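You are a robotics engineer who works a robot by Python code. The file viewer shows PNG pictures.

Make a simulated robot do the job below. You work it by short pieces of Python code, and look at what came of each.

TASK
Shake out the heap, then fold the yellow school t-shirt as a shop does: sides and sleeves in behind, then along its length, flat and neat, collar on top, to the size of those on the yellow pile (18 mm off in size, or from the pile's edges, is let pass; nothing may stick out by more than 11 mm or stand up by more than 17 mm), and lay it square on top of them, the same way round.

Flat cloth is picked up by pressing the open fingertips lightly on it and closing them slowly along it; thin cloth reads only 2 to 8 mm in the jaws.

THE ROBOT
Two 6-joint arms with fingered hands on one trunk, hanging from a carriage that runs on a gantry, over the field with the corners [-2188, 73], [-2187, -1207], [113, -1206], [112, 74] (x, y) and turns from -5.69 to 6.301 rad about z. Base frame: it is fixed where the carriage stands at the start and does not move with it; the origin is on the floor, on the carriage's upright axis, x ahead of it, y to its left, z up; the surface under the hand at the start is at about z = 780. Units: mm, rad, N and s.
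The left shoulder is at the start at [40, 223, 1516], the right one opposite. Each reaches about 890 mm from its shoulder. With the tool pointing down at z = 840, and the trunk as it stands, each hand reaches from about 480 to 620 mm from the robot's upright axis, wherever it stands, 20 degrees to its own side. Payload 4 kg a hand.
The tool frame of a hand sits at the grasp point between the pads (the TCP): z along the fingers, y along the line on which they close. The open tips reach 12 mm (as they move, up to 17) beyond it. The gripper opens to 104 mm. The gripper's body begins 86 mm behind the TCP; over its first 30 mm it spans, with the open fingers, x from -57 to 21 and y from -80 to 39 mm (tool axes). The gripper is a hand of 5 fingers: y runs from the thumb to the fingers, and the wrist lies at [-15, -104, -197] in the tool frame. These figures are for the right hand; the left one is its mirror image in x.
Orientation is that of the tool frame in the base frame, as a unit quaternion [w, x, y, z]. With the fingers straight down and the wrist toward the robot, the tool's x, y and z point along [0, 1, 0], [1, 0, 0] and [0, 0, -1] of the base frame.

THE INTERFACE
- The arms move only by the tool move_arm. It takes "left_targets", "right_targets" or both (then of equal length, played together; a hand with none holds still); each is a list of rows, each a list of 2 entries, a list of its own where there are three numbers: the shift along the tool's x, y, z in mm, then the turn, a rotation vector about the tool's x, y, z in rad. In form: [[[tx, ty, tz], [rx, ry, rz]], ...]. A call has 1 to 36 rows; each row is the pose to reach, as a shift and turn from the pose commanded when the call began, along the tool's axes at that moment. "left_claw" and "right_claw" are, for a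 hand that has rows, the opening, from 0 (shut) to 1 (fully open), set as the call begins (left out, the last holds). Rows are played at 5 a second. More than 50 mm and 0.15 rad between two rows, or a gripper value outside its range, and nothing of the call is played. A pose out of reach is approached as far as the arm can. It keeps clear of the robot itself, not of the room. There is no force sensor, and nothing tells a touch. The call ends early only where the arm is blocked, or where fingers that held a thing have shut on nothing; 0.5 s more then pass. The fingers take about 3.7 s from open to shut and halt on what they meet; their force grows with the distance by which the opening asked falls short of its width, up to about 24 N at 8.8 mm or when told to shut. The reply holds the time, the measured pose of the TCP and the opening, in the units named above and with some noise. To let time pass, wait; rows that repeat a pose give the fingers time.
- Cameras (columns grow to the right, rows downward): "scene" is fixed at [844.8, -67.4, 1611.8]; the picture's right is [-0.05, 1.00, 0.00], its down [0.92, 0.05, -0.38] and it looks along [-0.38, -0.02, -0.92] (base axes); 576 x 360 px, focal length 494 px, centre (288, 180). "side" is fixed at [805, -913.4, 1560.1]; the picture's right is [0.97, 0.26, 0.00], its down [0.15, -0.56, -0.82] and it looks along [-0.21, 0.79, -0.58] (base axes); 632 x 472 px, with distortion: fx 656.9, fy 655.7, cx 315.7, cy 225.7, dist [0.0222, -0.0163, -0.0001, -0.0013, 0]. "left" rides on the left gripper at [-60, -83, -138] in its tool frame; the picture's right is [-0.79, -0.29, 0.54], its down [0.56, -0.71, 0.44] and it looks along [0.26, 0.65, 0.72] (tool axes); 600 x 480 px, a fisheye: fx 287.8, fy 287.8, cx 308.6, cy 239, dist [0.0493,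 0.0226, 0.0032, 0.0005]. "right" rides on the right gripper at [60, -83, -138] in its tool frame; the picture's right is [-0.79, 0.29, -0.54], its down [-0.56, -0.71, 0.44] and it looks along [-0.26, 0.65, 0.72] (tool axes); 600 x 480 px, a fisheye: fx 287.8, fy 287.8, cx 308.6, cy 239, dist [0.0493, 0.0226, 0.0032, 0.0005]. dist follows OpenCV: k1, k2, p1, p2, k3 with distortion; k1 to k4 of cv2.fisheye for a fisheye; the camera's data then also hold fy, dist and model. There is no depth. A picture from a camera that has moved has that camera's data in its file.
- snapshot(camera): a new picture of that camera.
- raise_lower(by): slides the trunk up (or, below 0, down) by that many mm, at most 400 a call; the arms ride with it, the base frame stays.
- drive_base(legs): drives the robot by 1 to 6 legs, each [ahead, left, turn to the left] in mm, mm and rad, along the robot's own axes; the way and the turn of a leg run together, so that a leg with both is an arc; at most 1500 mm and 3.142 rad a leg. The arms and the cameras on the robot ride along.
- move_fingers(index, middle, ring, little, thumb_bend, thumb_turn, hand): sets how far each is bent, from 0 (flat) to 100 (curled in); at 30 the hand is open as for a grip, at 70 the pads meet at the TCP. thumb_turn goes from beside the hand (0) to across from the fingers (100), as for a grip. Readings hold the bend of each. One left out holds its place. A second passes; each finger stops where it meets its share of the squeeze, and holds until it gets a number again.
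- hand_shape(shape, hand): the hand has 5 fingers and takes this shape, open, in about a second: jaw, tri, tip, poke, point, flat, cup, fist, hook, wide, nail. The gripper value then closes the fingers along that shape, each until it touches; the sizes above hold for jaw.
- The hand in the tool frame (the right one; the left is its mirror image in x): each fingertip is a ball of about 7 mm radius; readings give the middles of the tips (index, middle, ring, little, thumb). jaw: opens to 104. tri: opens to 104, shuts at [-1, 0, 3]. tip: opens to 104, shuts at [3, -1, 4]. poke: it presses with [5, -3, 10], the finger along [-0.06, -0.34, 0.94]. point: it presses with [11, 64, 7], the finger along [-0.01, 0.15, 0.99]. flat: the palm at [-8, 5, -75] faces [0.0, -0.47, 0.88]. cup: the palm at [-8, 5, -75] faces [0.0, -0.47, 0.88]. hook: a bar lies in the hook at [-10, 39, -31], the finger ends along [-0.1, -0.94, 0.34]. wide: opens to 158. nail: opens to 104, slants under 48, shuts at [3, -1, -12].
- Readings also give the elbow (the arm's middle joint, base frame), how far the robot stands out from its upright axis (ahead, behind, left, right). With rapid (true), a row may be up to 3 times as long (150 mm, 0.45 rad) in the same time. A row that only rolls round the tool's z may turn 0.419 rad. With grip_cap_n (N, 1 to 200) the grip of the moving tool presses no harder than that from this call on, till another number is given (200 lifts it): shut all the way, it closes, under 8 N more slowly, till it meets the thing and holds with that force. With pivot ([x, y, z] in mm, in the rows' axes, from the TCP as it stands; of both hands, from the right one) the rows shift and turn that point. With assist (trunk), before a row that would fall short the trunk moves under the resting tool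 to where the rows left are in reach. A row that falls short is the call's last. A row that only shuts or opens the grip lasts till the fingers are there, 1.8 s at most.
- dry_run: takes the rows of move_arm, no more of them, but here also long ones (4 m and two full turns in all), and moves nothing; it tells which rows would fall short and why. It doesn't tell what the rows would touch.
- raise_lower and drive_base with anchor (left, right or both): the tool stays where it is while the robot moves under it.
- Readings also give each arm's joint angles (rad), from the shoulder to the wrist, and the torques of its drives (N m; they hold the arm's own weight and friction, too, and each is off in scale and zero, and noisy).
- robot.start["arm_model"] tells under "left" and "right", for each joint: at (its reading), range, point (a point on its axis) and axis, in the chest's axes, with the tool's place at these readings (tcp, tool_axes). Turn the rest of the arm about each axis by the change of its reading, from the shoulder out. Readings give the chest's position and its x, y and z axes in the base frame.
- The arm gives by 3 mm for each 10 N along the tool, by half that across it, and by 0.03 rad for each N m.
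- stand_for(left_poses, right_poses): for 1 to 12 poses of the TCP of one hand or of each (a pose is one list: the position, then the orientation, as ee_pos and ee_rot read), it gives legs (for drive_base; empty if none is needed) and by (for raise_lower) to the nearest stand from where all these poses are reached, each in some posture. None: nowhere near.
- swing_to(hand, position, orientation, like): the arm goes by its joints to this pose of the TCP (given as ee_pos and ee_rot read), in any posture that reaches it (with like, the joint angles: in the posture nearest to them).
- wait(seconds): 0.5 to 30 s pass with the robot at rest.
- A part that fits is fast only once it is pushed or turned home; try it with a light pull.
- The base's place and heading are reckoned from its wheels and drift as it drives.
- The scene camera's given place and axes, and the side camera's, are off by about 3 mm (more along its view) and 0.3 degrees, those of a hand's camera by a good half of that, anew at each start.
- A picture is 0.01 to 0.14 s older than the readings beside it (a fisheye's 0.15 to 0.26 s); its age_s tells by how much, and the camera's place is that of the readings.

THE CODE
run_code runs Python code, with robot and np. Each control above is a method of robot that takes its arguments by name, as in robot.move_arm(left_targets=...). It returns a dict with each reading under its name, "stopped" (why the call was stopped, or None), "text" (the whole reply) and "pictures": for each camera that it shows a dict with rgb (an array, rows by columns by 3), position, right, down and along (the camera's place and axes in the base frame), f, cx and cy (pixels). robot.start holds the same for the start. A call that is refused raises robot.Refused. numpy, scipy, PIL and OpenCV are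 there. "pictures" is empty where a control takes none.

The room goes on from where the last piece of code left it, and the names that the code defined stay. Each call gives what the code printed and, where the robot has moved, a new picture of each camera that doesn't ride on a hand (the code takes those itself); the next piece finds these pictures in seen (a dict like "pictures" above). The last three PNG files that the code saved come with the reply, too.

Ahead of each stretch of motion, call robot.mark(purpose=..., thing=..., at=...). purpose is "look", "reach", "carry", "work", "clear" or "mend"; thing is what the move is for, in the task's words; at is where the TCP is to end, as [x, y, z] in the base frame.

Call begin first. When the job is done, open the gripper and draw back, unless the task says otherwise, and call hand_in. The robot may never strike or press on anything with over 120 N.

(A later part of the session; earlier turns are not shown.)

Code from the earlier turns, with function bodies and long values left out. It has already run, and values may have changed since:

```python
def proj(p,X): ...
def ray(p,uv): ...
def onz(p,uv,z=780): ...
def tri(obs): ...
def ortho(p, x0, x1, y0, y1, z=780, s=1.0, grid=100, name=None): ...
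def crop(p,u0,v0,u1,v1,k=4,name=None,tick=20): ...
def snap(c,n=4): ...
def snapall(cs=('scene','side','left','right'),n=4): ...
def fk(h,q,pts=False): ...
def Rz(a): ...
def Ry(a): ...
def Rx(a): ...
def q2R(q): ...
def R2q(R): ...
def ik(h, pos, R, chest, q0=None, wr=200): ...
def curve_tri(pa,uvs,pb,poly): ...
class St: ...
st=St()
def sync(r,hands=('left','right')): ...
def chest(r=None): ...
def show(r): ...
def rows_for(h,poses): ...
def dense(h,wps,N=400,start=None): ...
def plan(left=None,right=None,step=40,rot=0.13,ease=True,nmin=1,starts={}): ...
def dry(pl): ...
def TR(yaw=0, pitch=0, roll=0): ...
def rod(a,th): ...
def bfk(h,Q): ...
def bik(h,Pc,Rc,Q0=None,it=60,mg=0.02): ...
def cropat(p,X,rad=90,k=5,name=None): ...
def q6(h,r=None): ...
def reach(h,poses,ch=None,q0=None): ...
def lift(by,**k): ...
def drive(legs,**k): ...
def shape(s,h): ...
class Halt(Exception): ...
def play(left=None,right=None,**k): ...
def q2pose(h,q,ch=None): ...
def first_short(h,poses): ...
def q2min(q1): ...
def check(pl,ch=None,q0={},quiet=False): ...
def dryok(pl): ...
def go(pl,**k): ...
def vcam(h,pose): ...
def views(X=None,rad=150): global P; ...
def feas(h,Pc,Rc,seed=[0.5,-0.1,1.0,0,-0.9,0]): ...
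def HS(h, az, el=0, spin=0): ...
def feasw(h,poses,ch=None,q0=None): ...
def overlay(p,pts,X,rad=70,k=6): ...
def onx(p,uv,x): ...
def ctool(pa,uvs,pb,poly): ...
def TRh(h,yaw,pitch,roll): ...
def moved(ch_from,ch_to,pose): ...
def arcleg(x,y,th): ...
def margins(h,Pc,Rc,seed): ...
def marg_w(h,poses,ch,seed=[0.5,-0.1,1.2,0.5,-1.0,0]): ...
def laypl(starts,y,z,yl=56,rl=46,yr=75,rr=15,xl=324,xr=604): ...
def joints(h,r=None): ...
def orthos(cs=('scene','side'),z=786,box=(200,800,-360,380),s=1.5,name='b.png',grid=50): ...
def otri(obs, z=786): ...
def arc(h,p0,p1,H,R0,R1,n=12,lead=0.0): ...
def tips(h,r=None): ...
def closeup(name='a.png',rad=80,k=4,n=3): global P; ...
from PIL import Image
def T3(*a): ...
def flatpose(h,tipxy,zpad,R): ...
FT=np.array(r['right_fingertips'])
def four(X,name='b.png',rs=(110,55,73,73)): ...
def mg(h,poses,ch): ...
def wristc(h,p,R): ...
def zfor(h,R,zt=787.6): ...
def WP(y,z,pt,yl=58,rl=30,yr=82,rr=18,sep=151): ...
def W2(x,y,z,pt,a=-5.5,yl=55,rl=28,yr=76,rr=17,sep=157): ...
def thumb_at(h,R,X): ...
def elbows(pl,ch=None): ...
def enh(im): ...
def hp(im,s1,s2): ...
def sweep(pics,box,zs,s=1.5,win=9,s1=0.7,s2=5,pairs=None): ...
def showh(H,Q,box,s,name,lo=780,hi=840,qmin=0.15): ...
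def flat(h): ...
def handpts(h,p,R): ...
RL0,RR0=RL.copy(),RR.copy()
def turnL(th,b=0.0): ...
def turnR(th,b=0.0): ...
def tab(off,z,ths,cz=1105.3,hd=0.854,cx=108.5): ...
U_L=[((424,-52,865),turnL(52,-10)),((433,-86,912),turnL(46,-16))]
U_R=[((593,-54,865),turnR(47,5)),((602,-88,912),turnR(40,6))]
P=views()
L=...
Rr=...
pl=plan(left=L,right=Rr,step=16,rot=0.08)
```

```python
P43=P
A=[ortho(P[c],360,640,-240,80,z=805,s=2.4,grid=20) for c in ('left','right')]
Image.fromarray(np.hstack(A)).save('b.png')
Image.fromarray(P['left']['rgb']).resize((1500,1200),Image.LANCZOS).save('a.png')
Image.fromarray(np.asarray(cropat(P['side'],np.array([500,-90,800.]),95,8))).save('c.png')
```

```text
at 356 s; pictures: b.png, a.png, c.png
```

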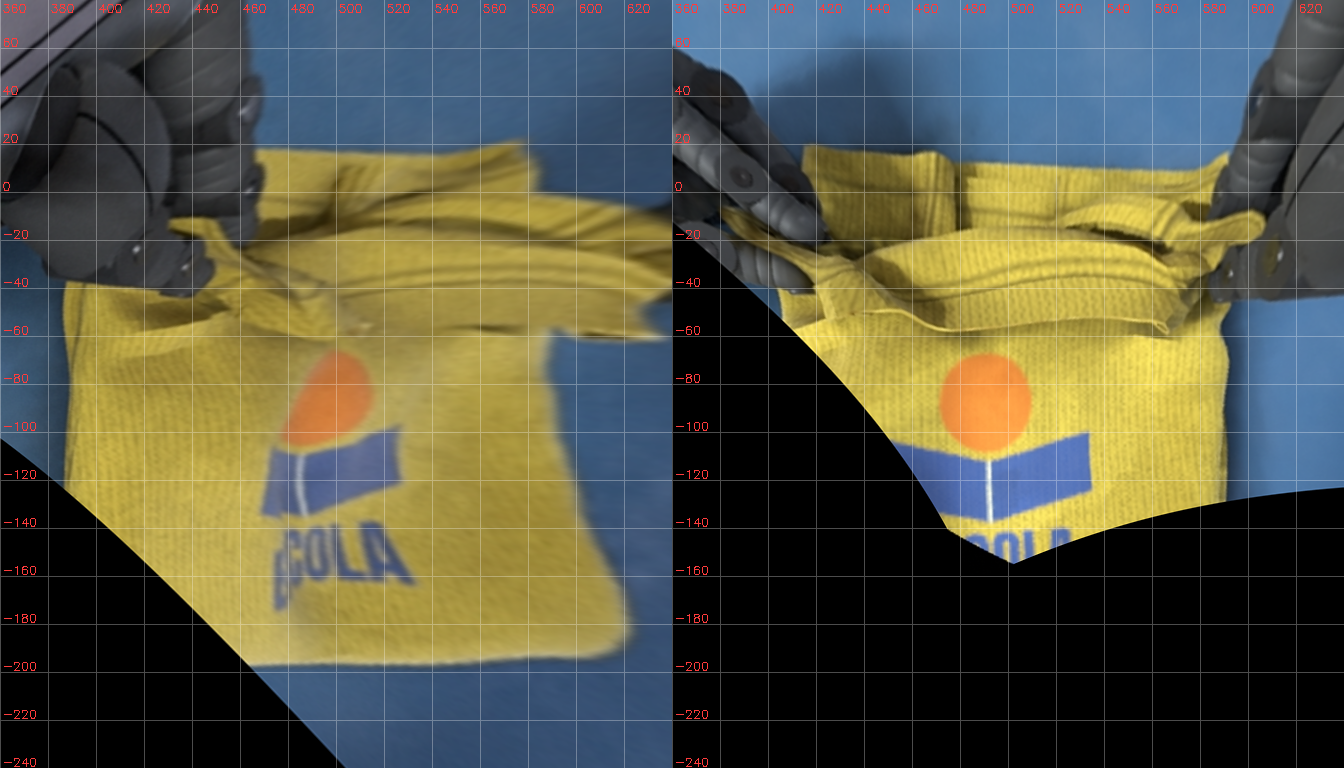

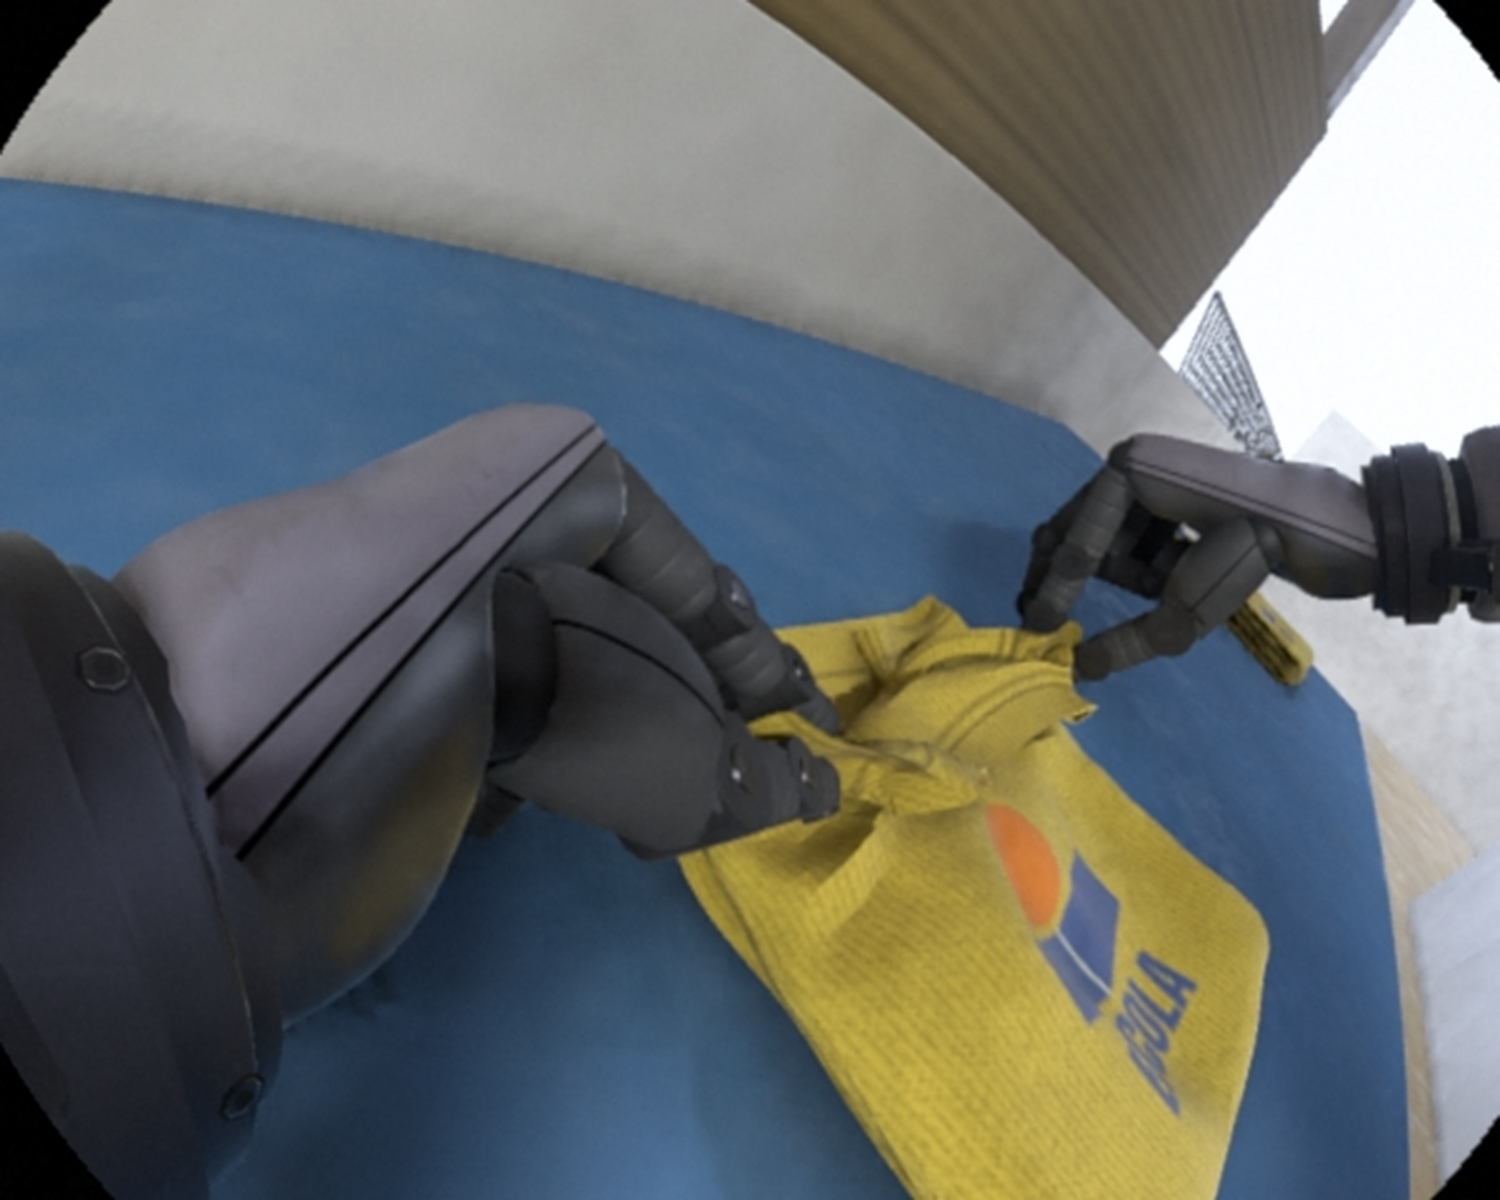

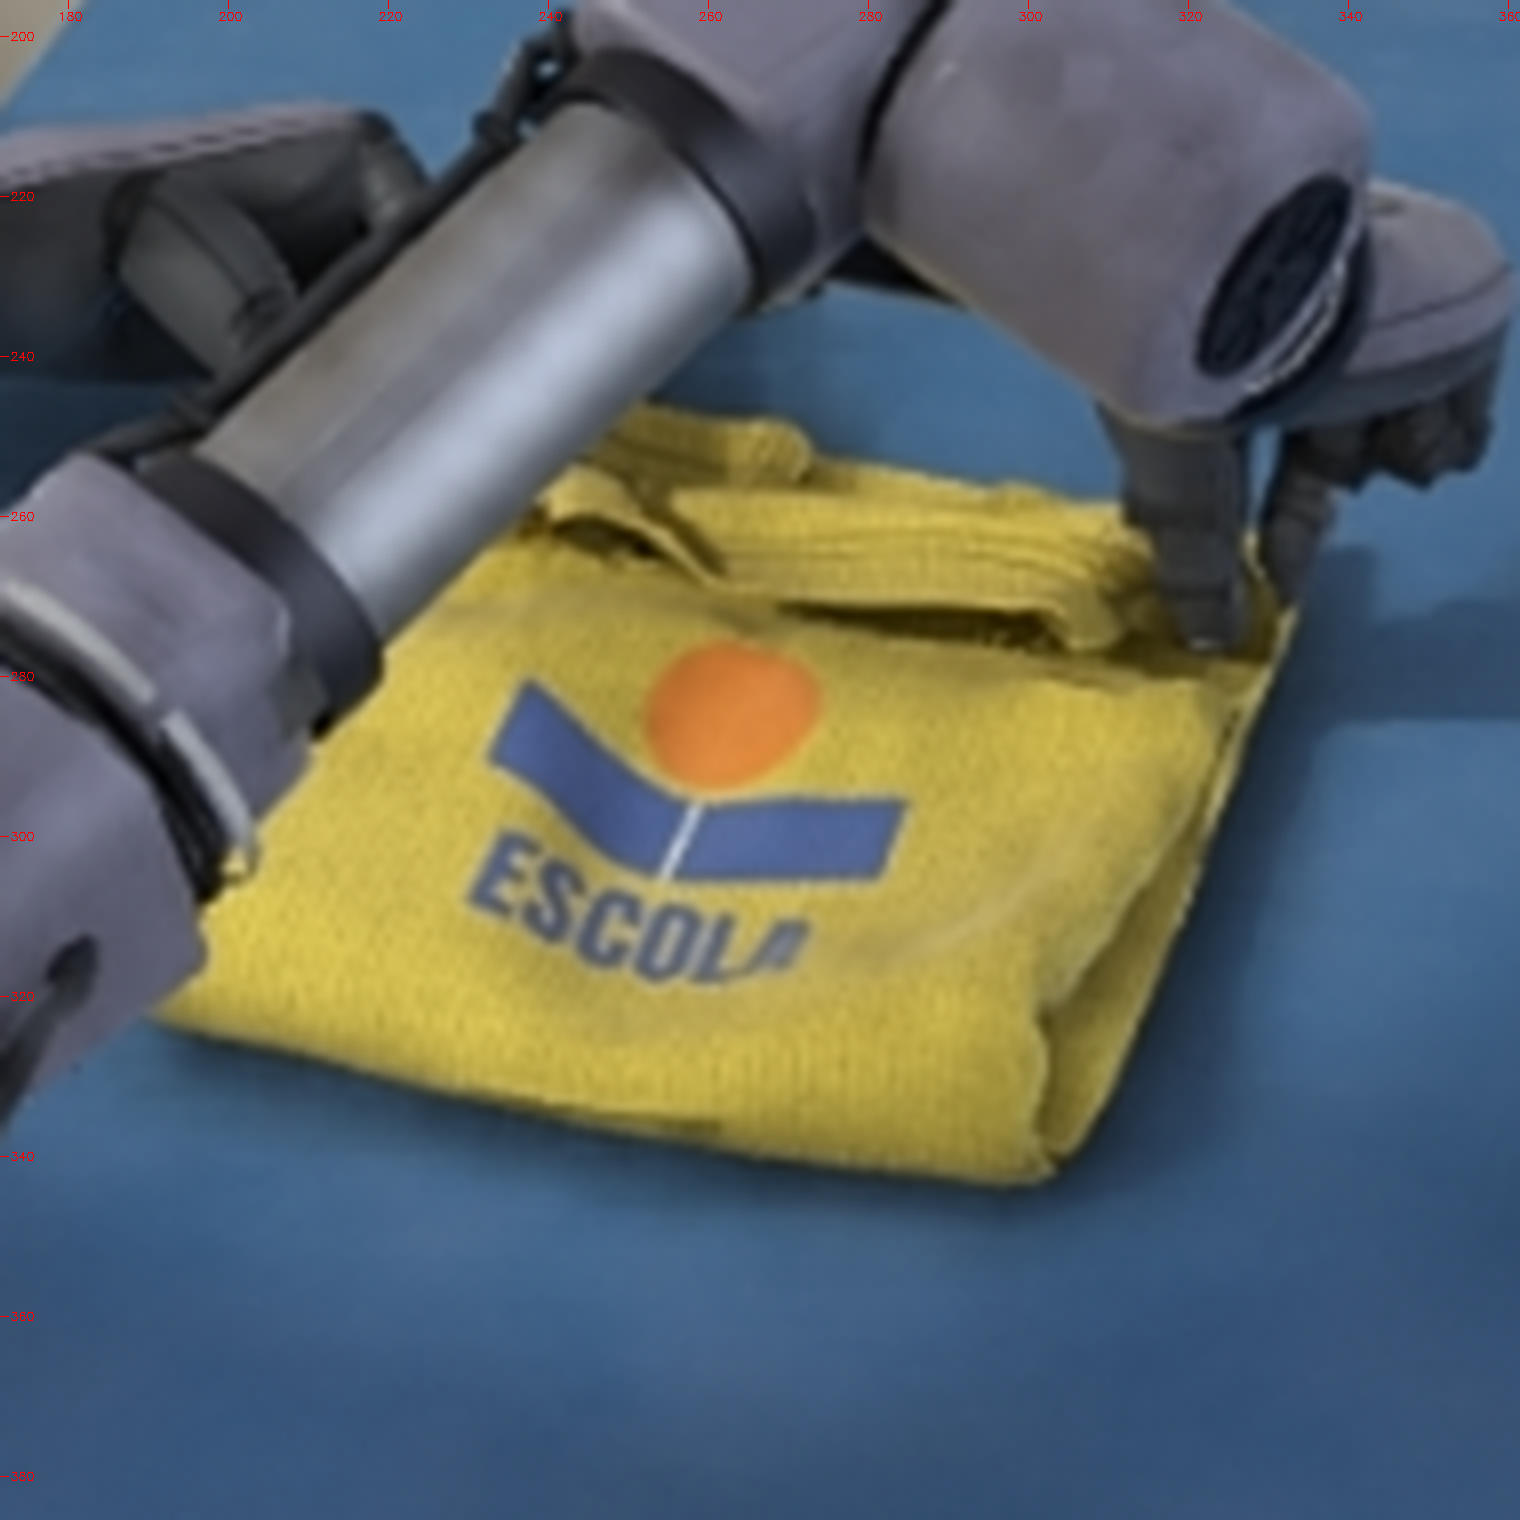

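```python
for h in ('left','right'):
    p,R=st.cmd[h]
    print(h,p.round(1)); print(R.round(2)); print(np.round(tips(h),1))
    print(np.array(st.r[h+'_fingertips']))
print(RL0.round(2),RR0.round(2))
ch=chest()
for th,b in [(60,-4),(68,0),(75,4),(85,8),(95,8)]:
    print('L',th,b,[round(float(mg('left',[(np.array([419,y,z]),turnL(th,b))],ch)[0]),2) for y,z in [(-20,815),(0,815),(20,820),(30,850)]], turnL(th,b)[:,1].round(2), turnL(th,b)[:,2].round(2))
for th,b in [(54,2),(62,2),(70,2),(80,2),(90,2)]:
    print('R',th,b,[round(float(mg('right',[(np.array([588,y,z]),turnR(th,b))],ch)[0]),2) for y,z in [(-20,815),(0,815),(20,820),(30,850)]], turnR(th,b)[:,1].round(2), turnR(th,b)[:,2].round(2))
```

```text
left [419. -27. 820.]
[[-0.37  0.35  0.86]
 [ 0.16  0.94 -0.32]
 [-0.91  0.02 -0.4 ]]
[[428.4 -25.9 823.9]
 [421.2 -23.5 809.9]
 [418.8 -38.2 818.5]]
[[ -5.9   3.9   5.5]
 [ 10.    3.4   4.2]
 [ 26.5  -5.3 -65.3]
 [ 42.9  -7.2 -70.9]
 [  0.7 -11.1   3.4]]
right [588. -28. 820.]
[[-0.99  0.11 -0.03]
 [ 0.11  0.99  0.08]
 [ 0.04  0.08 -1.  ]]
[[582.7 -23.7 817.9]
 [598.6 -26.  816. ]
 [587.8 -40.  815.9]]
[[  6.2   2.9   3.3]
 [ -9.9   2.2   4.5]
 [-26.5  -5.  -65.9]
 [-42.7  -6.8 -70.5]
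 [ -0.6 -12.9   3.8]]
[[-0.43  0.35  0.83]
 [ 0.86  0.45  0.25]
 [-0.29  0.82 -0.5 ]] [[-0.99  0.11  0.  ]
 [ 0.06  0.52  0.85]
 [ 0.09  0.85 -0.52]]
L 60 -4 [0.61, 0.76, 0.75, 0.8] [0.35 0.94 0.02] [ 0.86 -0.32 -0.4 ]
L 68 0 [0.65, 0.79, 0.87, 0.88] [ 0.35  0.93 -0.11] [ 0.83 -0.37 -0.42]
L 75 4 [0.71, 0.81, 0.82, 0.77] [ 0.35  0.91 -0.22] [ 0.8  -0.42 -0.43]
L 85 8 [0.66, 0.68, 0.69, 0.65] [ 0.35  0.86 -0.38] [ 0.76 -0.5  -0.41]
L 95 8 [0.61, 0.63, 0.64, 0.59] [ 0.35  0.78 -0.52] [ 0.76 -0.56 -0.32]
R 54 2 [0.22, -0.19, -1.0, -1.0] [0.11 0.99 0.08] [-0.03  0.08 -1.  ]
R 62 2 [-1.0, -1.0, -1.0, -1.0] [ 0.11  0.99 -0.06] [-0.03 -0.06 -1.  ]
R 70 2 [-1.0, -1.0, -1.0, -1.0] [ 0.11  0.97 -0.2 ] [-0.03 -0.19 -0.98]
R 80 2 [-1.0, -1.0, -1.0, -1.0] [ 0.11  0.93 -0.36] [-0.03 -0.36 -0.93]
R 90 2 [-1.0, -1.0, -1.0, -1.0] [ 0.11  0.85 -0.52] [-0.03 -0.52 -0.85]
at 356 s; pictures: none, as the robot has not moved
```

```python
def tcp_from_thumb(h,R,X,op):
    F=np.array([0,-10-op*50,3.]); return np.array(X,float)-R@F
ch=chest()
for th in (54,46,38,30,22):
    print('R',th,[round(float(mg('right',[(tcp_from_thumb('right',turnR(th,2),[588,y,z],op),turnR(th,2))],ch)[0]),2) for y,z,op in [(-36,812,.15),(-20,808,.3),(0,806,.3),(15,808,.3),(20,840,.3)]])
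for th in (60,52,44,36):
    print('L',th,[round(float(mg('left',[(tcp_from_thumb('left',turnL(th,-4),[419,y,z],op),turnL(th,-4))],ch)[0]),2) for y,z,op in [(-36,812,.15),(-20,808,.3),(0,806,.3),(15,808,.3),(20,840,.3)]])
    R=turnL(th,-4); p=tcp_from_thumb('left',R,[419,0,806],.3)
    print('   tips',(np.array([[-7,22,4],[10,22,4]])@R.T+p).round(0).tolist(),'low hand',handpts('left',p,R)[:,2].min().round(0))
```

```text
R 54 [0.23, -1.0, -1.0, -1.0, -1.0]
R 46 [0.25, 0.25, -1.0, -1.0, -1.0]
R 38 [0.25, 0.28, 0.27, -0.0, 0.05]
R 30 [0.21, 0.27, 0.31, 0.3, 0.27]
R 22 [0.2, 0.25, 0.31, 0.35, 0.31]
L 60 [0.6, 0.74, 0.72, 0.71, 0.77]
   tips [[439.0, 43.0, 813.0], [433.0, 45.0, 797.0]] low hand 787.0
L 52 [0.53, 0.68, 0.66, 0.65, 0.71]
   tips [[439.0, 41.0, 819.0], [433.0, 46.0, 804.0]] low hand 794.0
L 44 [0.46, 0.62, 0.6, 0.59, 0.65]
   tips [[439.0, 39.0, 824.0], [433.0, 46.0, 810.0]] low hand 802.0
L 36 [0.41, 0.57, 0.54, 0.54, 0.59]
   tips [[439.0, 36.0, 830.0], [433.0, 45.0, 816.0]] low hand 810.0
at 356 s; pictures: none, as the robot has not moved
```

```python
robot.mark(purpose='clear',thing='yellow school t-shirt',at=[503,45,870])
def W(h,th,b,X,op):
    R=(turnL if h=='left' else turnR)(th,b); return (tcp_from_thumb(h,R,X,op),R)
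L=[st.cmd['left'],W('left',58,-4,[419,-38,816],.06),W('left',55,-4,[420,-34,813],.14),W('left',52,-4,[420,-27,810],.22),W('left',49,-4,[421,-17,808],.29),W('left',47,-4,[421,-6,807],.3),W('left',45,-4,[421,6,807],.3),W('left',43,-4,[421,17,811],.3),W('left',42,-4,[419,24,826],.3),W('left',42,-4,[414,26,848],.3),W('left',42,-4,[410,26,862],.3)]
Rr=[st.cmd['right'],W('right',51,2,[588,-39,814],.06),W('right',47,2,[587,-35,812],.14),W('right',43,2,[587,-28,809],.22),W('right',39,2,[586,-18,807],.29),W('right',35,2,[586,-7,806],.3),W('right',32,2,[586,5,806],.3),W('right',29,2,[586,16,810],.3),W('right',27,2,[588,23,826],.3),W('right',25,2,[594,25,848],.3),W('right',24,2,[598,25,862],.3)]
pl=dict(left=L,right=Rr)
r=go(pl,lc=0.3,rc=0.3,grip_cap_n=200)
views()
orthos(('scene','side'),z=795,box=(340,660,-280,120),s=2.6,name='b.png',grid=50)
```

```text
left n 11 maxerr 0.0  body 0.18@1 lim 0.38 |q5| 0.79 dq 0.06 elb y<-265 z>787 wr y<-2 z>868 end [ 0.47  0.09  1.66  0.7  -0.88  0.48]
right n 11 maxerr 0.0  body 0.07@0 lim 0.08 |q5| 0.69 dq 0.08 elb y<-406 z>946 wr y<-149 z>944 end [ 1.04 -0.29  0.78  0.5  -0.73 -0.56]
t 359.4 stopped None chest [ 111.5   -597.3   1105.2      0.883]
  left [416.6  48.8 871.8] err [0.3 0.2 0.7] rot err 0.004 w 31.5 q [ 0.47  0.09  0.    1.66  0.7  -0.88  0.48] elb [56.0, -264.0, 814.0]
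  right [601.9  44.1 878.9] err [1.1 0.3 0.3] rot err 0.003 w 33.1 q [ 1.04 -0.29  0.    0.78  0.5  -0.72 -0.56] elb [425.0, -414.0, 965.0]
at 359 s; pictures: scene, side, a.png, b.png
```

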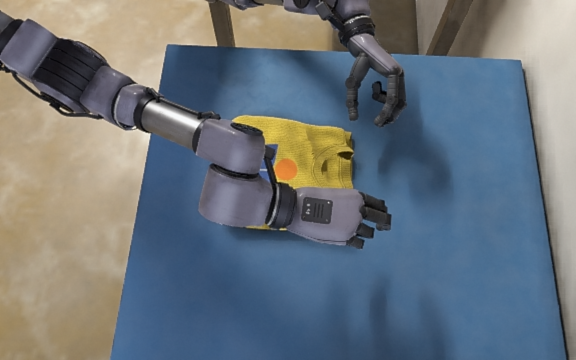

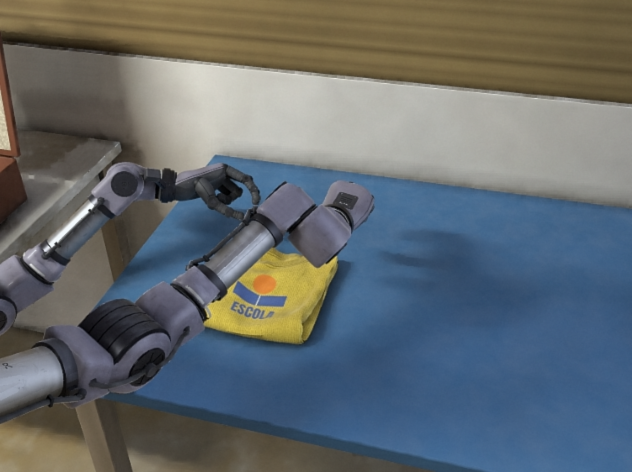

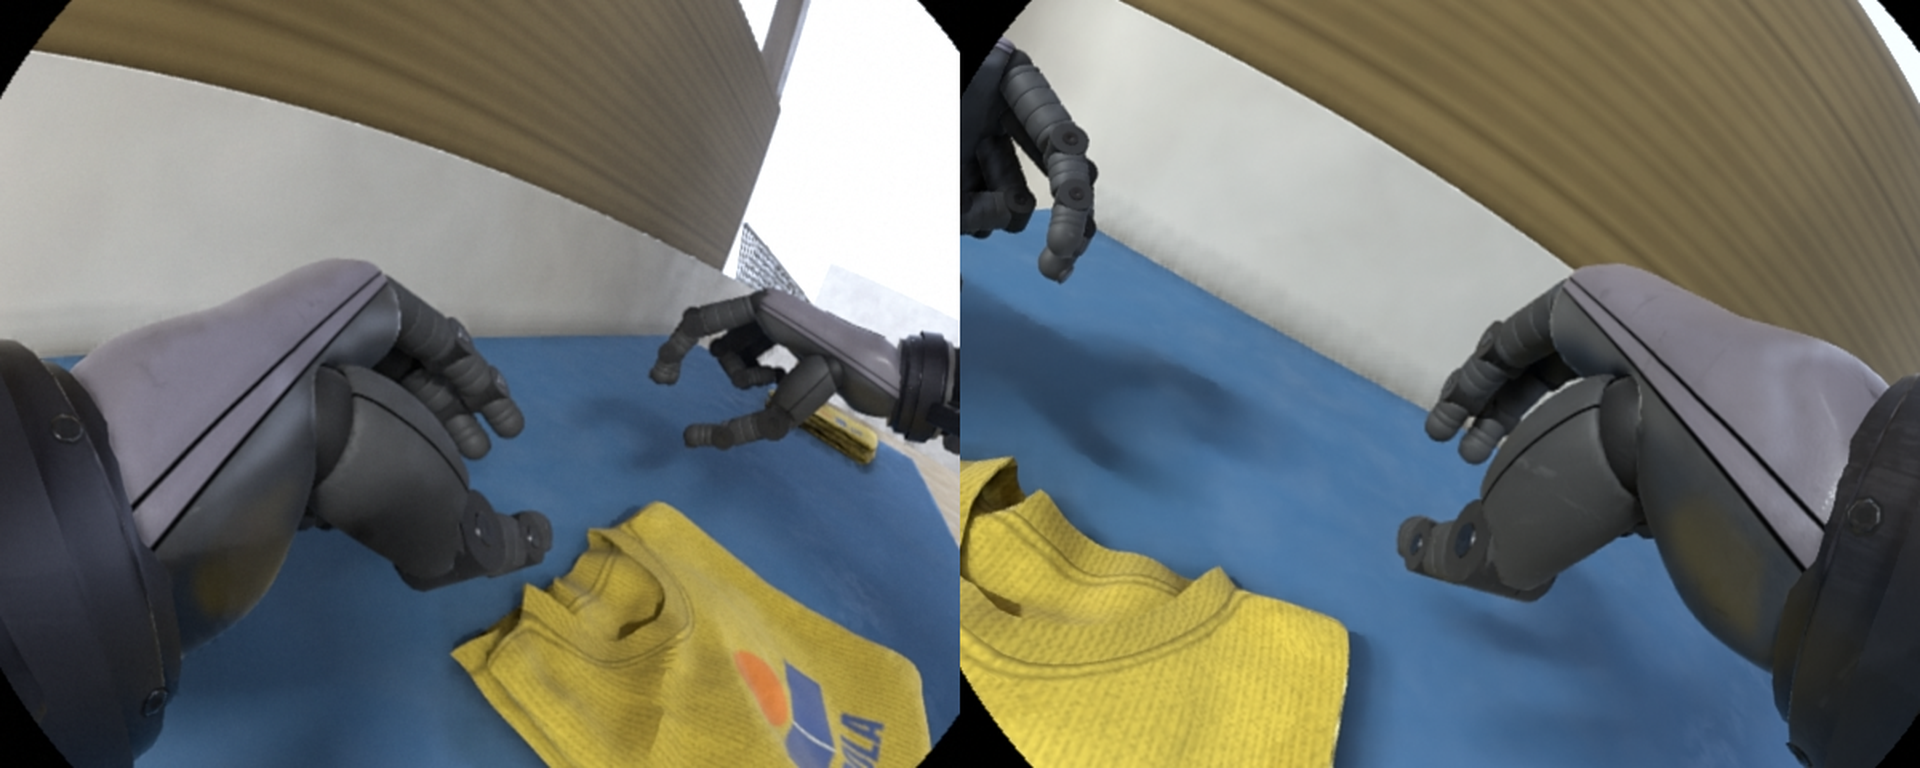

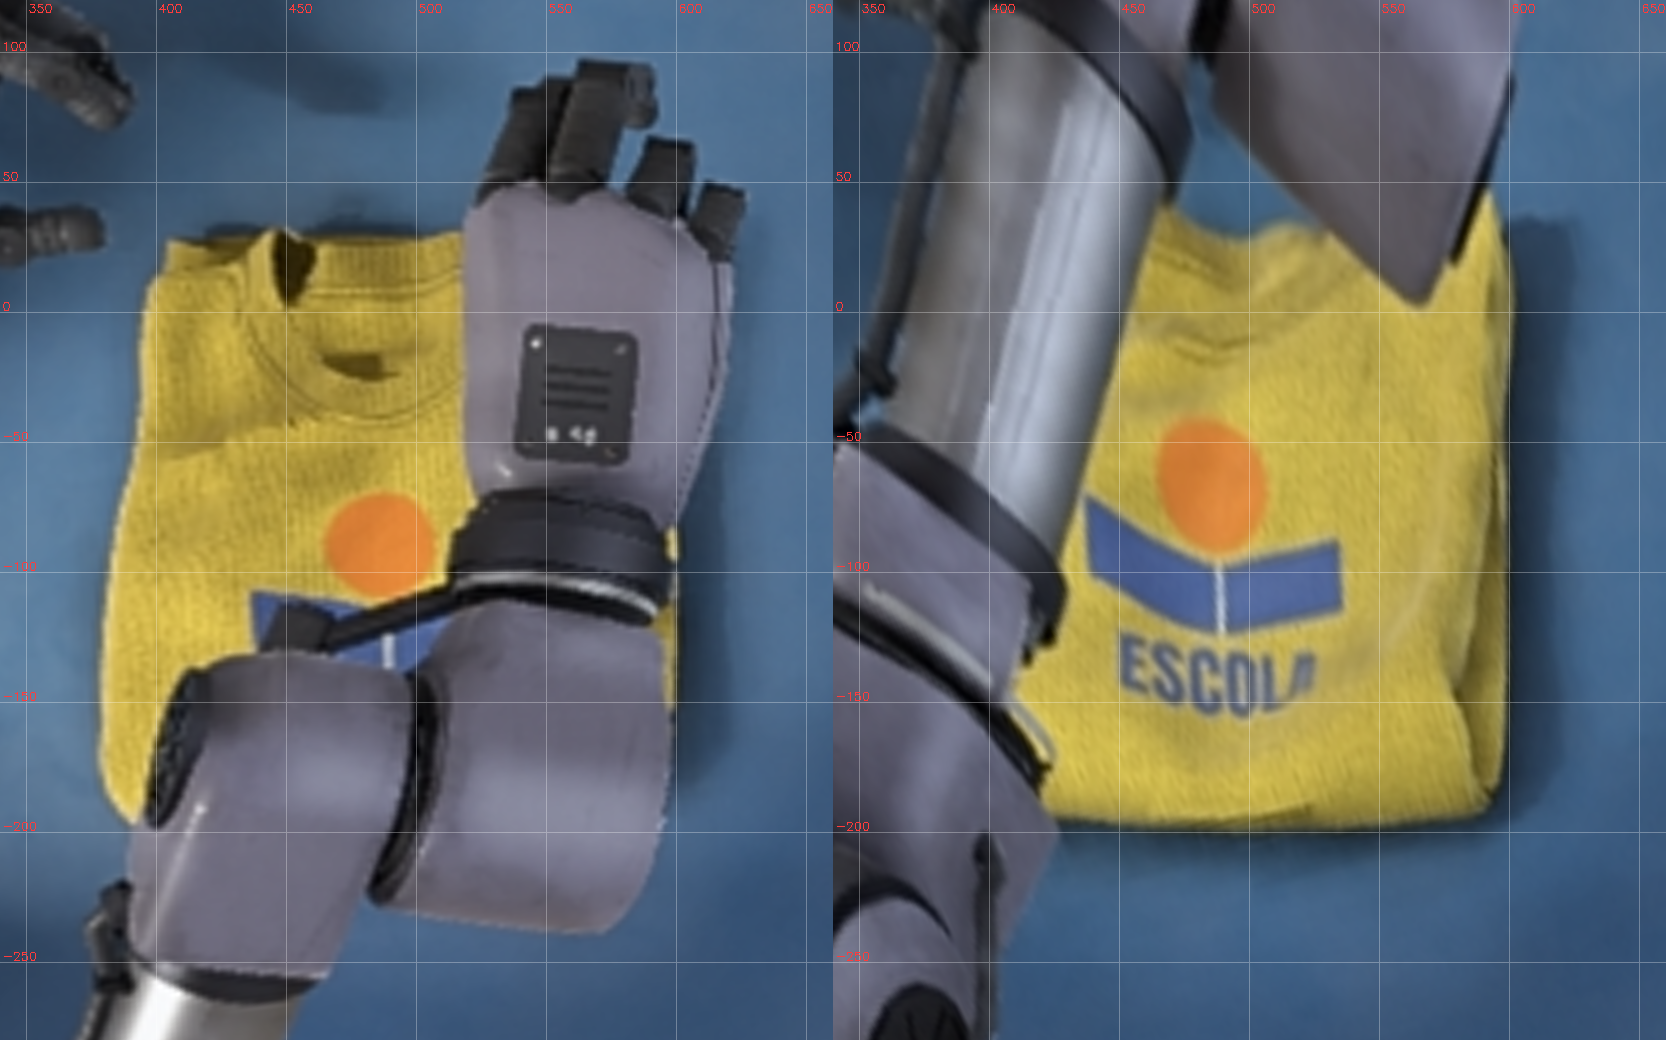

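```python
P44=P
print(FT)
Image.fromarray(np.asarray(cropat(P['left'],np.array([1300,-70,800.]),45,14))).save('c.png')
Image.fromarray(P['left']['rgb'][280:480,260:600]).resize((1700,1000),Image.LANCZOS).save('a.png')
```

```text
[[ 15.   95.3 -24. ]
 [-10.2 105.6 -18.9]
 [-34.8  95.7 -23.9]
 [-58.6  72.  -32.2]
 [ 41.3  57.4 -47.6]]
at 359 s; pictures: c.png, a.png
```

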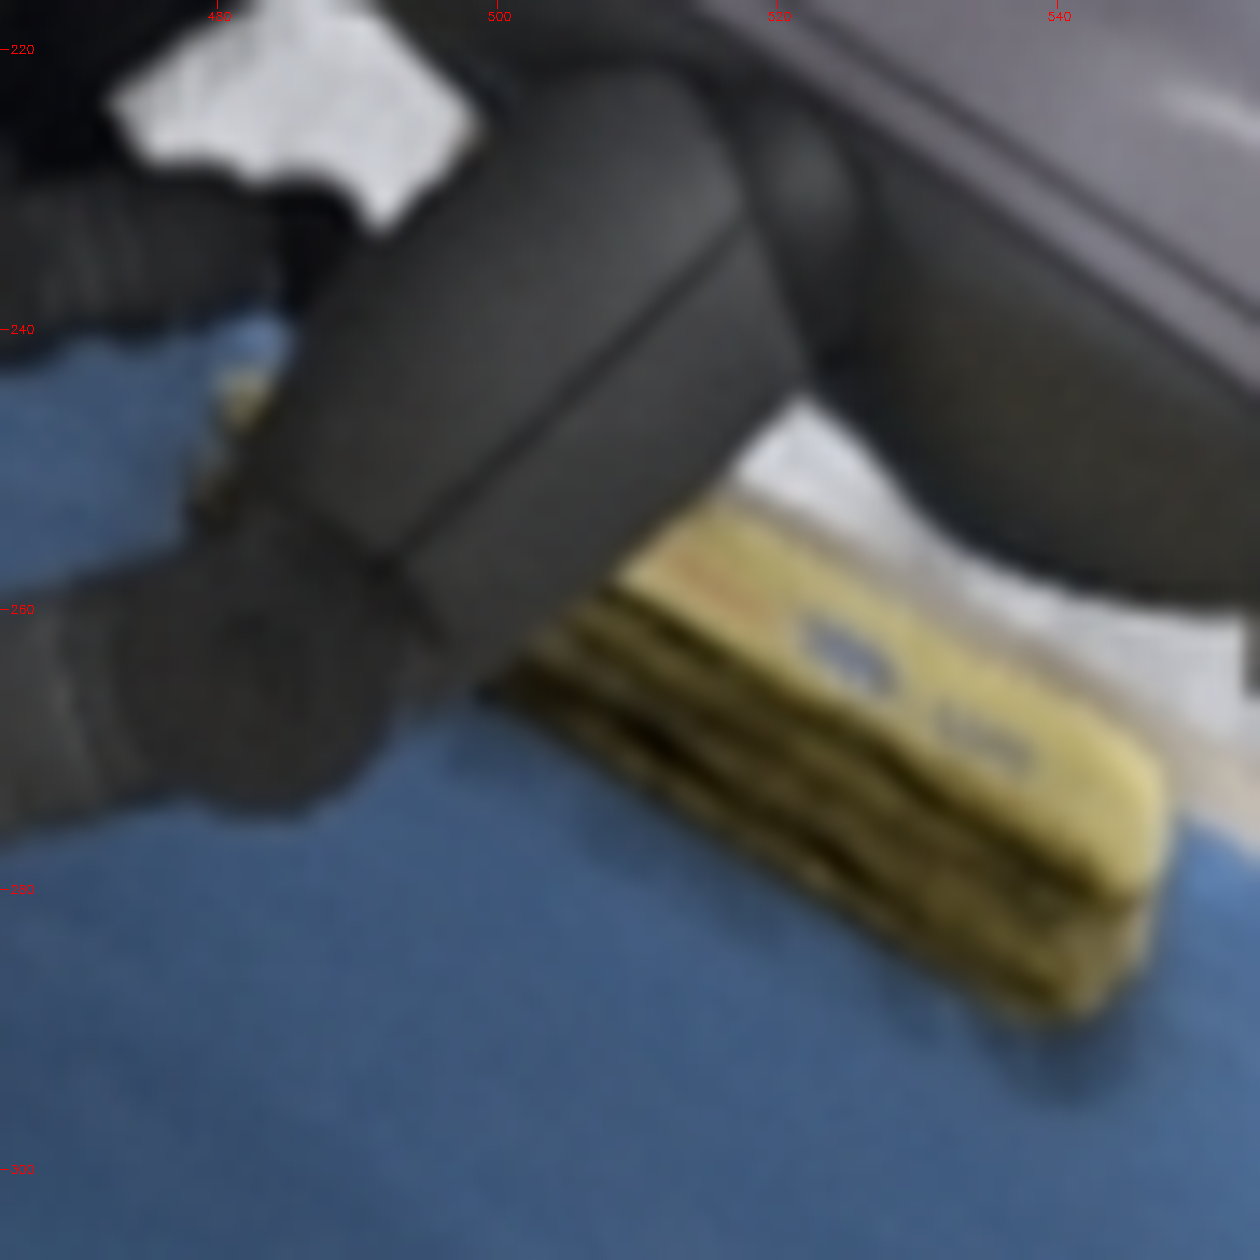

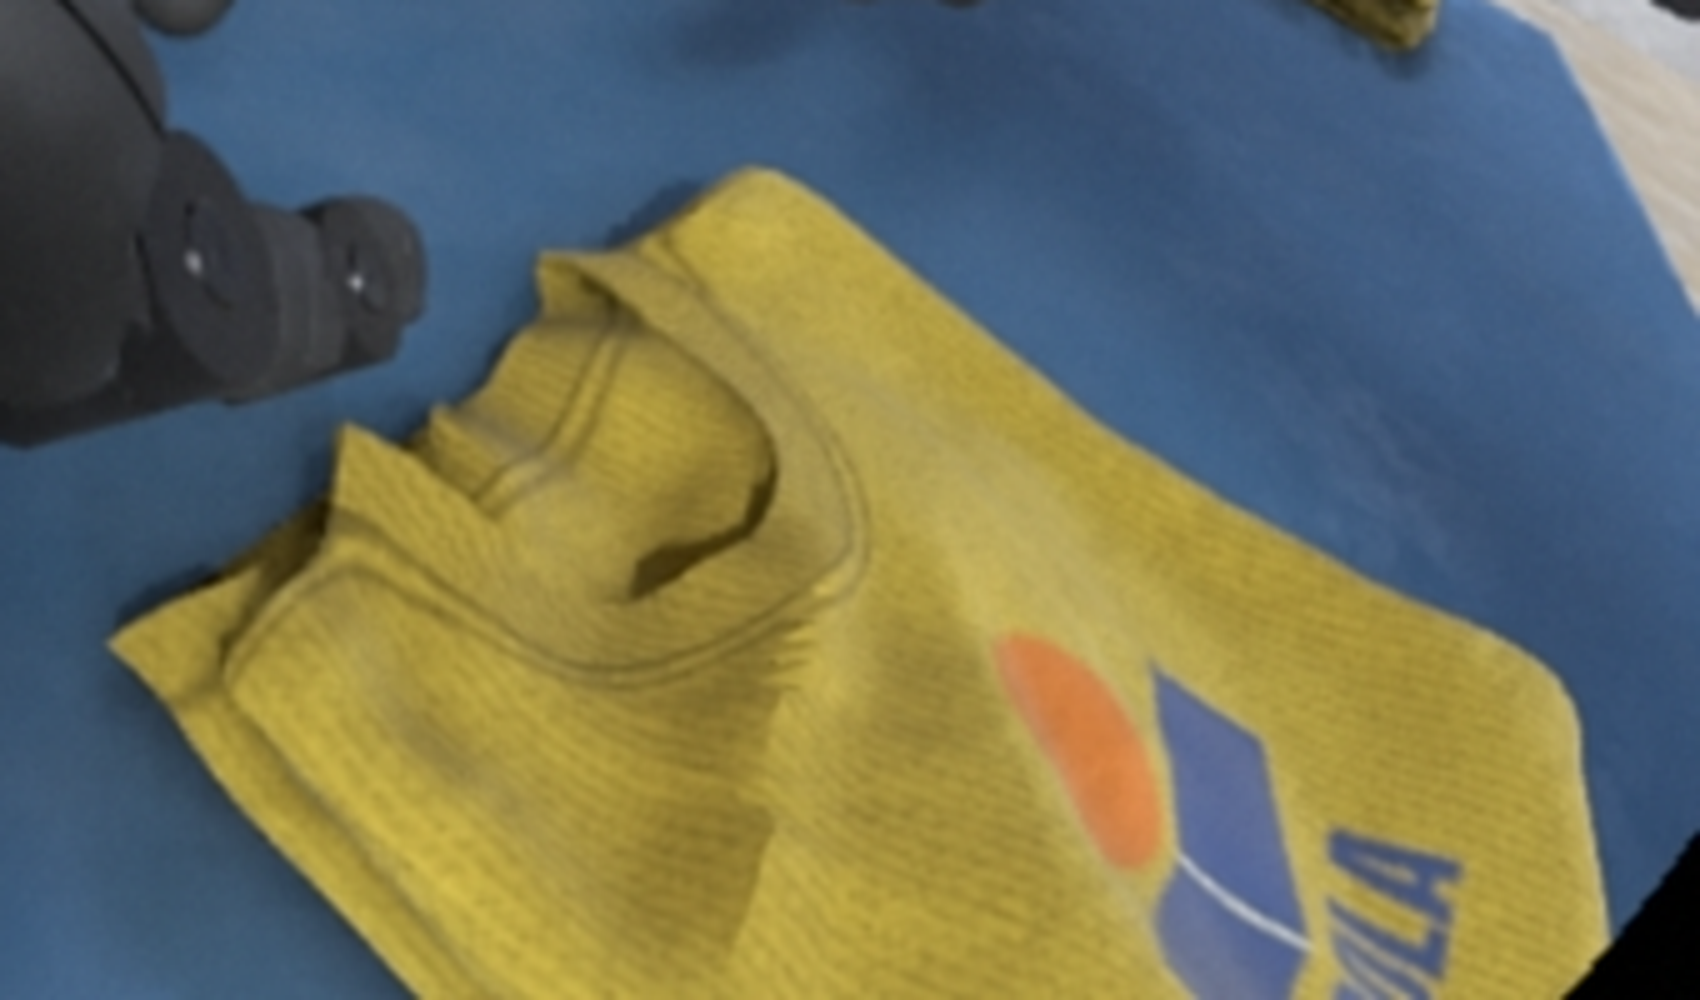

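```python
ch=chest()
for dz in (0,60):
  for dy in (0,-80):
    c=(ch[0],ch[1]+dy,ch[2]+dz,ch[3]); print('chest',np.round(c))
    for h,tipsxy,yaws in (('left',[(495,-80),(495,-150),(590,-150),(590,-10)],(0,20,40,60)),('right',[(560,0),(565,-120),(450,-50),(440,-120)],(45,60,75,90,110))):
        for yaw in yaws:
            R=TRh(h,yaw,21,0); out=[]
            for t in tipsxy:
                ps=[flatpose(h,t,z,R)[:2] for z in (0,70)]
                out.append(round(float(mg(h,ps,c).min()),2))
            print('  ',h,yaw,out)
```

```text
chest [ 112. -597. 1105.    1.]
   left 0 [0.31, -0.45, -1.0, 0.58]
   left 20 [-1.0, -1.0, -1.0, -0.25]
   left 40 [-1.0, -1.0, -1.0, -1.0]
   left 60 [-1.0, -1.0, -1.0, -1.0]
   right 45 [-1.0, -1.0, -1.0, -1.0]
   right 60 [-1.0, -1.0, -1.0, -1.0]
   right 75 [-1.0, -1.0, -1.0, -1.0]
   right 90 [-0.19, -0.03, -1.0, -1.0]
   right 110 [0.64, 0.46, -0.39, -0.46]
chest [ 112. -677. 1105.    1.]
   left 0 [0.58, 0.39, 0.07, 0.25]
   left 20 [0.1, -1.0, -1.0, 0.46]
   left 40 [-1.0, -1.0, -1.0, -1.0]
   left 60 [-1.0, -1.0, -1.0, -1.0]
   right 45 [-1.0, -1.0, -1.0, -1.0]
   right 60 [-1.0, -1.0, -1.0, -1.0]
   right 75 [-1.0, -1.0, -1.0, -1.0]
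   right 90 [0.0, -0.16, -1.0, -1.0]
   right 110 [-1.0, 0.57, -1.0, -1.0]
chest [ 112. -597. 1165.    1.]
   left 0 [0.31, -0.34, -1.0, 0.58]
   left 20 [-1.0, -1.0, -1.0, -0.22]
   left 40 [-1.0, -1.0, -1.0, -1.0]
   left 60 [-1.0, -1.0, -1.0, -1.0]
   right 45 [-1.0, -1.0, -1.0, -1.0]
   right 60 [-1.0, -1.0, -1.0, -1.0]
   right 75 [-1.0, -1.0, -1.0, -1.0]
   right 90 [-0.16, -0.01, -1.0, -1.0]
   right 110 [0.46, 0.57, -0.35, -0.39]
chest [ 112. -677. 1165.    1.]
   left 0 [0.69, 0.39, 0.08, -1.0]
   left 20 [0.11, -0.55, -1.0, 0.46]
   left 40 [-1.0, -1.0, -1.0, -0.19]
   left 60 [-1.0, -1.0, -1.0, -1.0]
   right 45 [-1.0, -1.0, -1.0, -1.0]
   right 60 [-1.0, -1.0, -1.0, -1.0]
   right 75 [-1.0, -1.0, -1.0, -1.0]
   right 90 [0.06, -0.13, -1.0, -1.0]
   right 110 [-1.0, 0.66, -0.23, -0.44]
at 359 s; pictures: none, as the robot has not moved
```

```python
import time
def press_poses(h,yaw,cents,zs=(0,60)):
    R=TRh(h,yaw,21,0); d=np.array([np.cos(np.radians(yaw)),np.sin(np.radians(yaw))])
    return [flatpose(h,np.array(c)+45*d,z,R)[:2] for c in cents for z in zs]
cents=[(445,-90),(445,-170),(555,-165),(550,-30)]
res=[]
t0=time.time()
for h in ('left',):
  for hd in (30,10,-10,-30,-50):
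    for cx in (0,110):
      for cy in (-600,-450,-300,-150,0,70):
        for cz in (1150,1300):
          c=(cx,cy,cz,np.radians(hd)); ps=[];ys=[hd-90,hd-70,hd-50,hd-30,hd-10]
          for yaw in ys: ps+=press_poses(h,yaw,cents)
          m=mg(h,ps,c).reshape(len(ys),-1).min(1)
          res.append((round(float(m.max()),2),h,hd,cx,cy,cz,ys[m.argmax()],m.round(2).tolist()))
res.sort(reverse=True)
for r_ in res[:25]: print(r_)
print(time.time()-t0)
```

```text
(0.63, 'left', -30, 0, 0, 1300, -100, [-1.0, 0.63, 0.32, -0.43, -1.0])
(0.6, 'left', -50, 0, 0, 1300, -120, [-1.0, 0.6, 0.36, 0.05, -0.09])
(0.59, 'left', -10, 0, -150, 1300, -80, [-1.0, 0.59, 0.1, -1.0, -1.0])
(0.59, 'left', -30, 0, -150, 1300, -100, [-1.0, 0.59, 0.38, 0.12, 0.06])
(0.55, 'left', -50, 0, 70, 1300, -100, [-1.0, 0.45, 0.55, 0.2, -0.07])
(0.52, 'left', -10, 0, -300, 1300, -60, [-1.0, 0.17, 0.52, 0.3, 0.1])
(0.5, 'left', 30, 110, -600, 1300, 0, [-1.0, -1.0, -1.0, 0.5, -0.15])
(0.47, 'left', -50, 110, 70, 1300, -120, [0.33, 0.47, 0.34, -0.24, -1.0])
(0.46, 'left', 10, 110, -300, 1300, -60, [0.33, 0.46, 0.1, -1.0, -1.0])
(0.46, 'left', 10, 110, -450, 1300, -40, [-1.0, 0.32, 0.46, 0.24, 0.14])
(0.46, 'left', 10, 0, -450, 1300, -20, [-1.0, -1.0, 0.24, 0.46, 0.09])
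(0.45, 'left', -10, 110, -300, 1300, -80, [0.3, 0.45, 0.17, 0.08, -0.2])
(0.43, 'left', -50, 110, 0, 1300, -120, [0.38, 0.43, 0.22, -0.11, -1.0])
(0.41, 'left', -30, 110, -150, 1300, -120, [0.41, 0.39, 0.24, -0.08, -1.0])
(0.39, 'left', 10, 0, -450, 1150, -60, [-1.0, 0.39, 0.31, 0.18, -0.29])
(0.38, 'left', 10, 0, -300, 1300, -60, [-1.0, 0.38, 0.05, -1.0, -1.0])
(0.38, 'left', -50, 110, -150, 1300, -140, [0.38, 0.12, -1.0, -1.0, -1.0])
(0.38, 'left', -50, 0, 70, 1150, -120, [0.13, 0.38, -1.0, -1.0, -1.0])
(0.37, 'left', 30, 110, -600, 1150, -20, [-1.0, -1.0, 0.37, 0.23, -0.49])
(0.34, 'left', -10, 0, -300, 1150, -80, [0.09, 0.34, -1.0, -1.0, -1.0])
(0.33, 'left', 30, 110, -450, 1300, -40, [-1.0, 0.33, -0.1, -1.0, -1.0])
(0.33, 'left', -10, 110, -150, 1300, -80, [0.32, 0.33, -0.29, -1.0, -1.0])
(0.32, 'left', 10, 0, -300, 1150, -60, [0.14, 0.32, -0.38, -1.0, -1.0])
(0.31, 'left', -30, 110, 0, 1300, -120, [0.31, 0.14, -0.47, -1.0, -1.0])
(0.3, 'left', 10, 0, -600, 1150, 0, [-1.0, -1.0, -1.0, 0.22, 0.3])
4.718039035797119
at 359 s; pictures: none, as the robot has not moved
```

```python
def jpts(h,poses,c,seed=[0.5,-0.1,1.2,0.5,-1.0,0]):
    m,Q,ps=marg_w(h,poses,c,seed); return m,Q,ps@Rz(c[3]).T+np.array(c[:3])
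for hd,cy in ((35,-600),(30,-600),(25,-580),(20,-540),(10,-470)):
  for cz in (1105,1200):
    for yaw in (0,-15,-30):
        c=(111,cy,cz,np.radians(hd)); m,Q,J=jpts('left',press_poses('left',yaw,cents,zs=(-12,60)),c)
        print(hd,cy,cz,yaw,m.round(2),'elb',J[::2,2].round(0).astype(int).tolist())
```

```text
35 -600 1105 0 [0.51 0.37 0.34 0.2  0.08 0.02 0.89 0.74] elb [[-10, -280, 780], [12, -374, 760], [129, -383, 779], [115, -251, 807]]
35 -600 1105 -15 [0.65 0.52 0.44 0.3  0.61 0.52 0.75 0.64] elb [[-7, -228, 803], [-4, -299, 774], [124, -319, 786], [128, -207, 838]]
35 -600 1105 -30 [0.6  0.55 0.6  0.47 0.54 0.42 0.57 0.47] elb [[27, -196, 823], [13, -250, 791], [139, -268, 808], [168, -171, 890]]
35 -600 1200 0 [0.73 0.56 0.58 0.39 0.2  0.11 0.72 0.87] elb [[-5, -303, 867], [-2, -385, 855], [109, -381, 868], [117, -258, 899]]
35 -600 1200 -15 [0.9  0.71 0.68 0.49 0.61 0.6  0.66 0.78] elb [[7, -253, 885], [-3, -321, 863], [114, -323, 876], [142, -210, 936]]
35 -600 1200 -30 [ 0.67  0.62  0.69  0.62  0.7   0.58 -1.    0.51] elb [[47, -216, 906], [22, -274, 876], [139, -273, 901], [218, -152, 1060]]
30 -600 1105 0 [0.45 0.31 0.29 0.14 0.43 0.4  0.86 0.74] elb [[-42, -242, 801], [-22, -336, 768], [111, -360, 769], [96, -230, 804]]
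30 -600 1105 -15 [0.59 0.45 0.38 0.24 0.68 0.55 0.81 0.71] elb [[-37, -192, 829], [-37, -258, 793], [105, -295, 780], [110, -189, 832]]
30 -600 1105 -30 [0.75 0.67 0.54 0.4  0.61 0.5  0.59 0.52] elb [[1, -167, 841], [-17, -212, 811], [122, -247, 802], [153, -160, 873]]
30 -600 1200 0 [0.62 0.5  0.53 0.34 0.48 0.45 0.68 0.81] elb [[-28, -276, 879], [-26, -358, 861], [94, -364, 861], [102, -244, 893]]
30 -600 1200 -15 [0.77 0.64 0.62 0.43 0.88 0.73 0.79 0.84] elb [[-15, -226, 898], [-27, -291, 874], [98, -305, 870], [127, -201, 924]]
30 -600 1200 -30 [0.77 0.75 0.79 0.59 0.75 0.64 0.21 0.62] elb [[27, -195, 913], [1, -247, 886], [125, -259, 892], [196, -158, 998]]
25 -580 1105 0 [0.36 0.22 0.21 0.05 0.49 0.35 0.74 0.61] elb [[-69, -194, 828], [-46, -302, 779], [95, -336, 763], [72, -197, 802]]
25 -580 1105 -15 [0.47 0.34 0.29 0.14 0.56 0.43 0.9  0.77] elb [[-65, -138, 869], [-63, -210, 817], [85, -264, 775], [84, -156, 828]]
25 -580 1105 -30 [0.67 0.54 0.43 0.29 0.7  0.59 0.68 0.62] elb [[-30, -117, 874], [-44, -160, 841], [101, -214, 796], [126, -133, 856]]
25 -580 1200 0 [0.49 0.41 0.46 0.26 0.62 0.54 0.61 0.74] elb [[-49, -241, 893], [-45, -330, 870], [78, -343, 856], [80, -220, 886]]
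25 -580 1200 -15 [0.61 0.53 0.53 0.34 0.8  0.61 0.8  0.87] elb [[-38, -187, 916], [-47, -256, 887], [80, -281, 865], [102, -178, 911]]
25 -580 1200 -30 [0.88 0.72 0.67 0.48 0.82 0.73 0.64 0.7 ] elb [[0, -159, 925], [-22, -208, 900], [106, -234, 883], [155, -148, 948]]
20 -540 1105 0 [ 0.25  0.13  0.12 -1.    0.38  0.24  0.58  0.44] elb [[-83, -146, 848], [-54, -286, 785], [85, -319, 760], [48, -152, 802]]
20 -540 1105 -15 [ 0.31 -1.    0.17  0.03  0.43  0.29  0.71  0.57] elb [[-77, -69, 916], [-75, -168, 830], [71, -233, 770], [53, -105, 833]]
20 -540 1105 -30 [0.48 0.12 0.28 0.14 0.55 0.42 0.84 0.79] elb [[-47, -40, 937], [-59, -96, 874], [82, -173, 791], [89, -83, 851]]
20 -540 1200 0 [0.39 0.31 0.38 0.17 0.55 0.43 0.53 0.63] elb [[-65, -205, 903], [-55, -309, 879], [65, -322, 855], [57, -185, 881]]
20 -540 1200 -15 [0.43 0.36 0.42 0.23 0.67 0.48 0.67 0.73] elb [[-57, -137, 935], [-61, -221, 896], [64, -253, 861], [71, -138, 905]]
20 -540 1200 -30 [0.66 0.54 0.53 0.34 0.8  0.61 0.87 0.85] elb [[-25, -102, 947], [-41, -161, 913], [85, -200, 875], [115, -111, 926]]
10 -470 1105 0 [ 0.14 -1.   -1.   -1.    0.23  0.07  0.37  0.23] elb [[-86, -72, 880], [-57, -288, 807], [69, -291, 766], [20, -56, 830]]
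10 -470 1105 -15 [-1.   -1.    0.03 -1.    0.24  0.09  0.36  0.12] elb [[-38, 44, 986], [-80, -123, 844], [52, -176, 771], [24, 13, 891]]
10 -470 1105 -30 [-1.   -1.    0.1  -1.    0.32  0.17  0.45  0.16] elb [[-5, 68, 1012], [-48, 4, 924], [58, -86, 802], [51, 45, 925]]
10 -470 1200 0 [0.25 0.19 0.28 0.06 0.34 0.26 0.38 0.42] elb [[-76, -150, 925], [-64, -281, 905], [46, -282, 863], [29, -111, 892]]
10 -470 1200 -15 [0.17 0.06 0.29 0.09 0.49 0.29 0.39 0.38] elb [[-64, -57, 968], [-71, -173, 915], [43, -198, 865], [37, -48, 925]]
10 -470 1200 -30 [ 0.19 -0.17  0.34  0.15  0.56  0.37  0.58  0.49] elb [[-24, 15, 1016], [-51, -81, 942], [59, -127, 879], [69, -13, 947]]
at 359 s; pictures: none, as the robot has not moved
```

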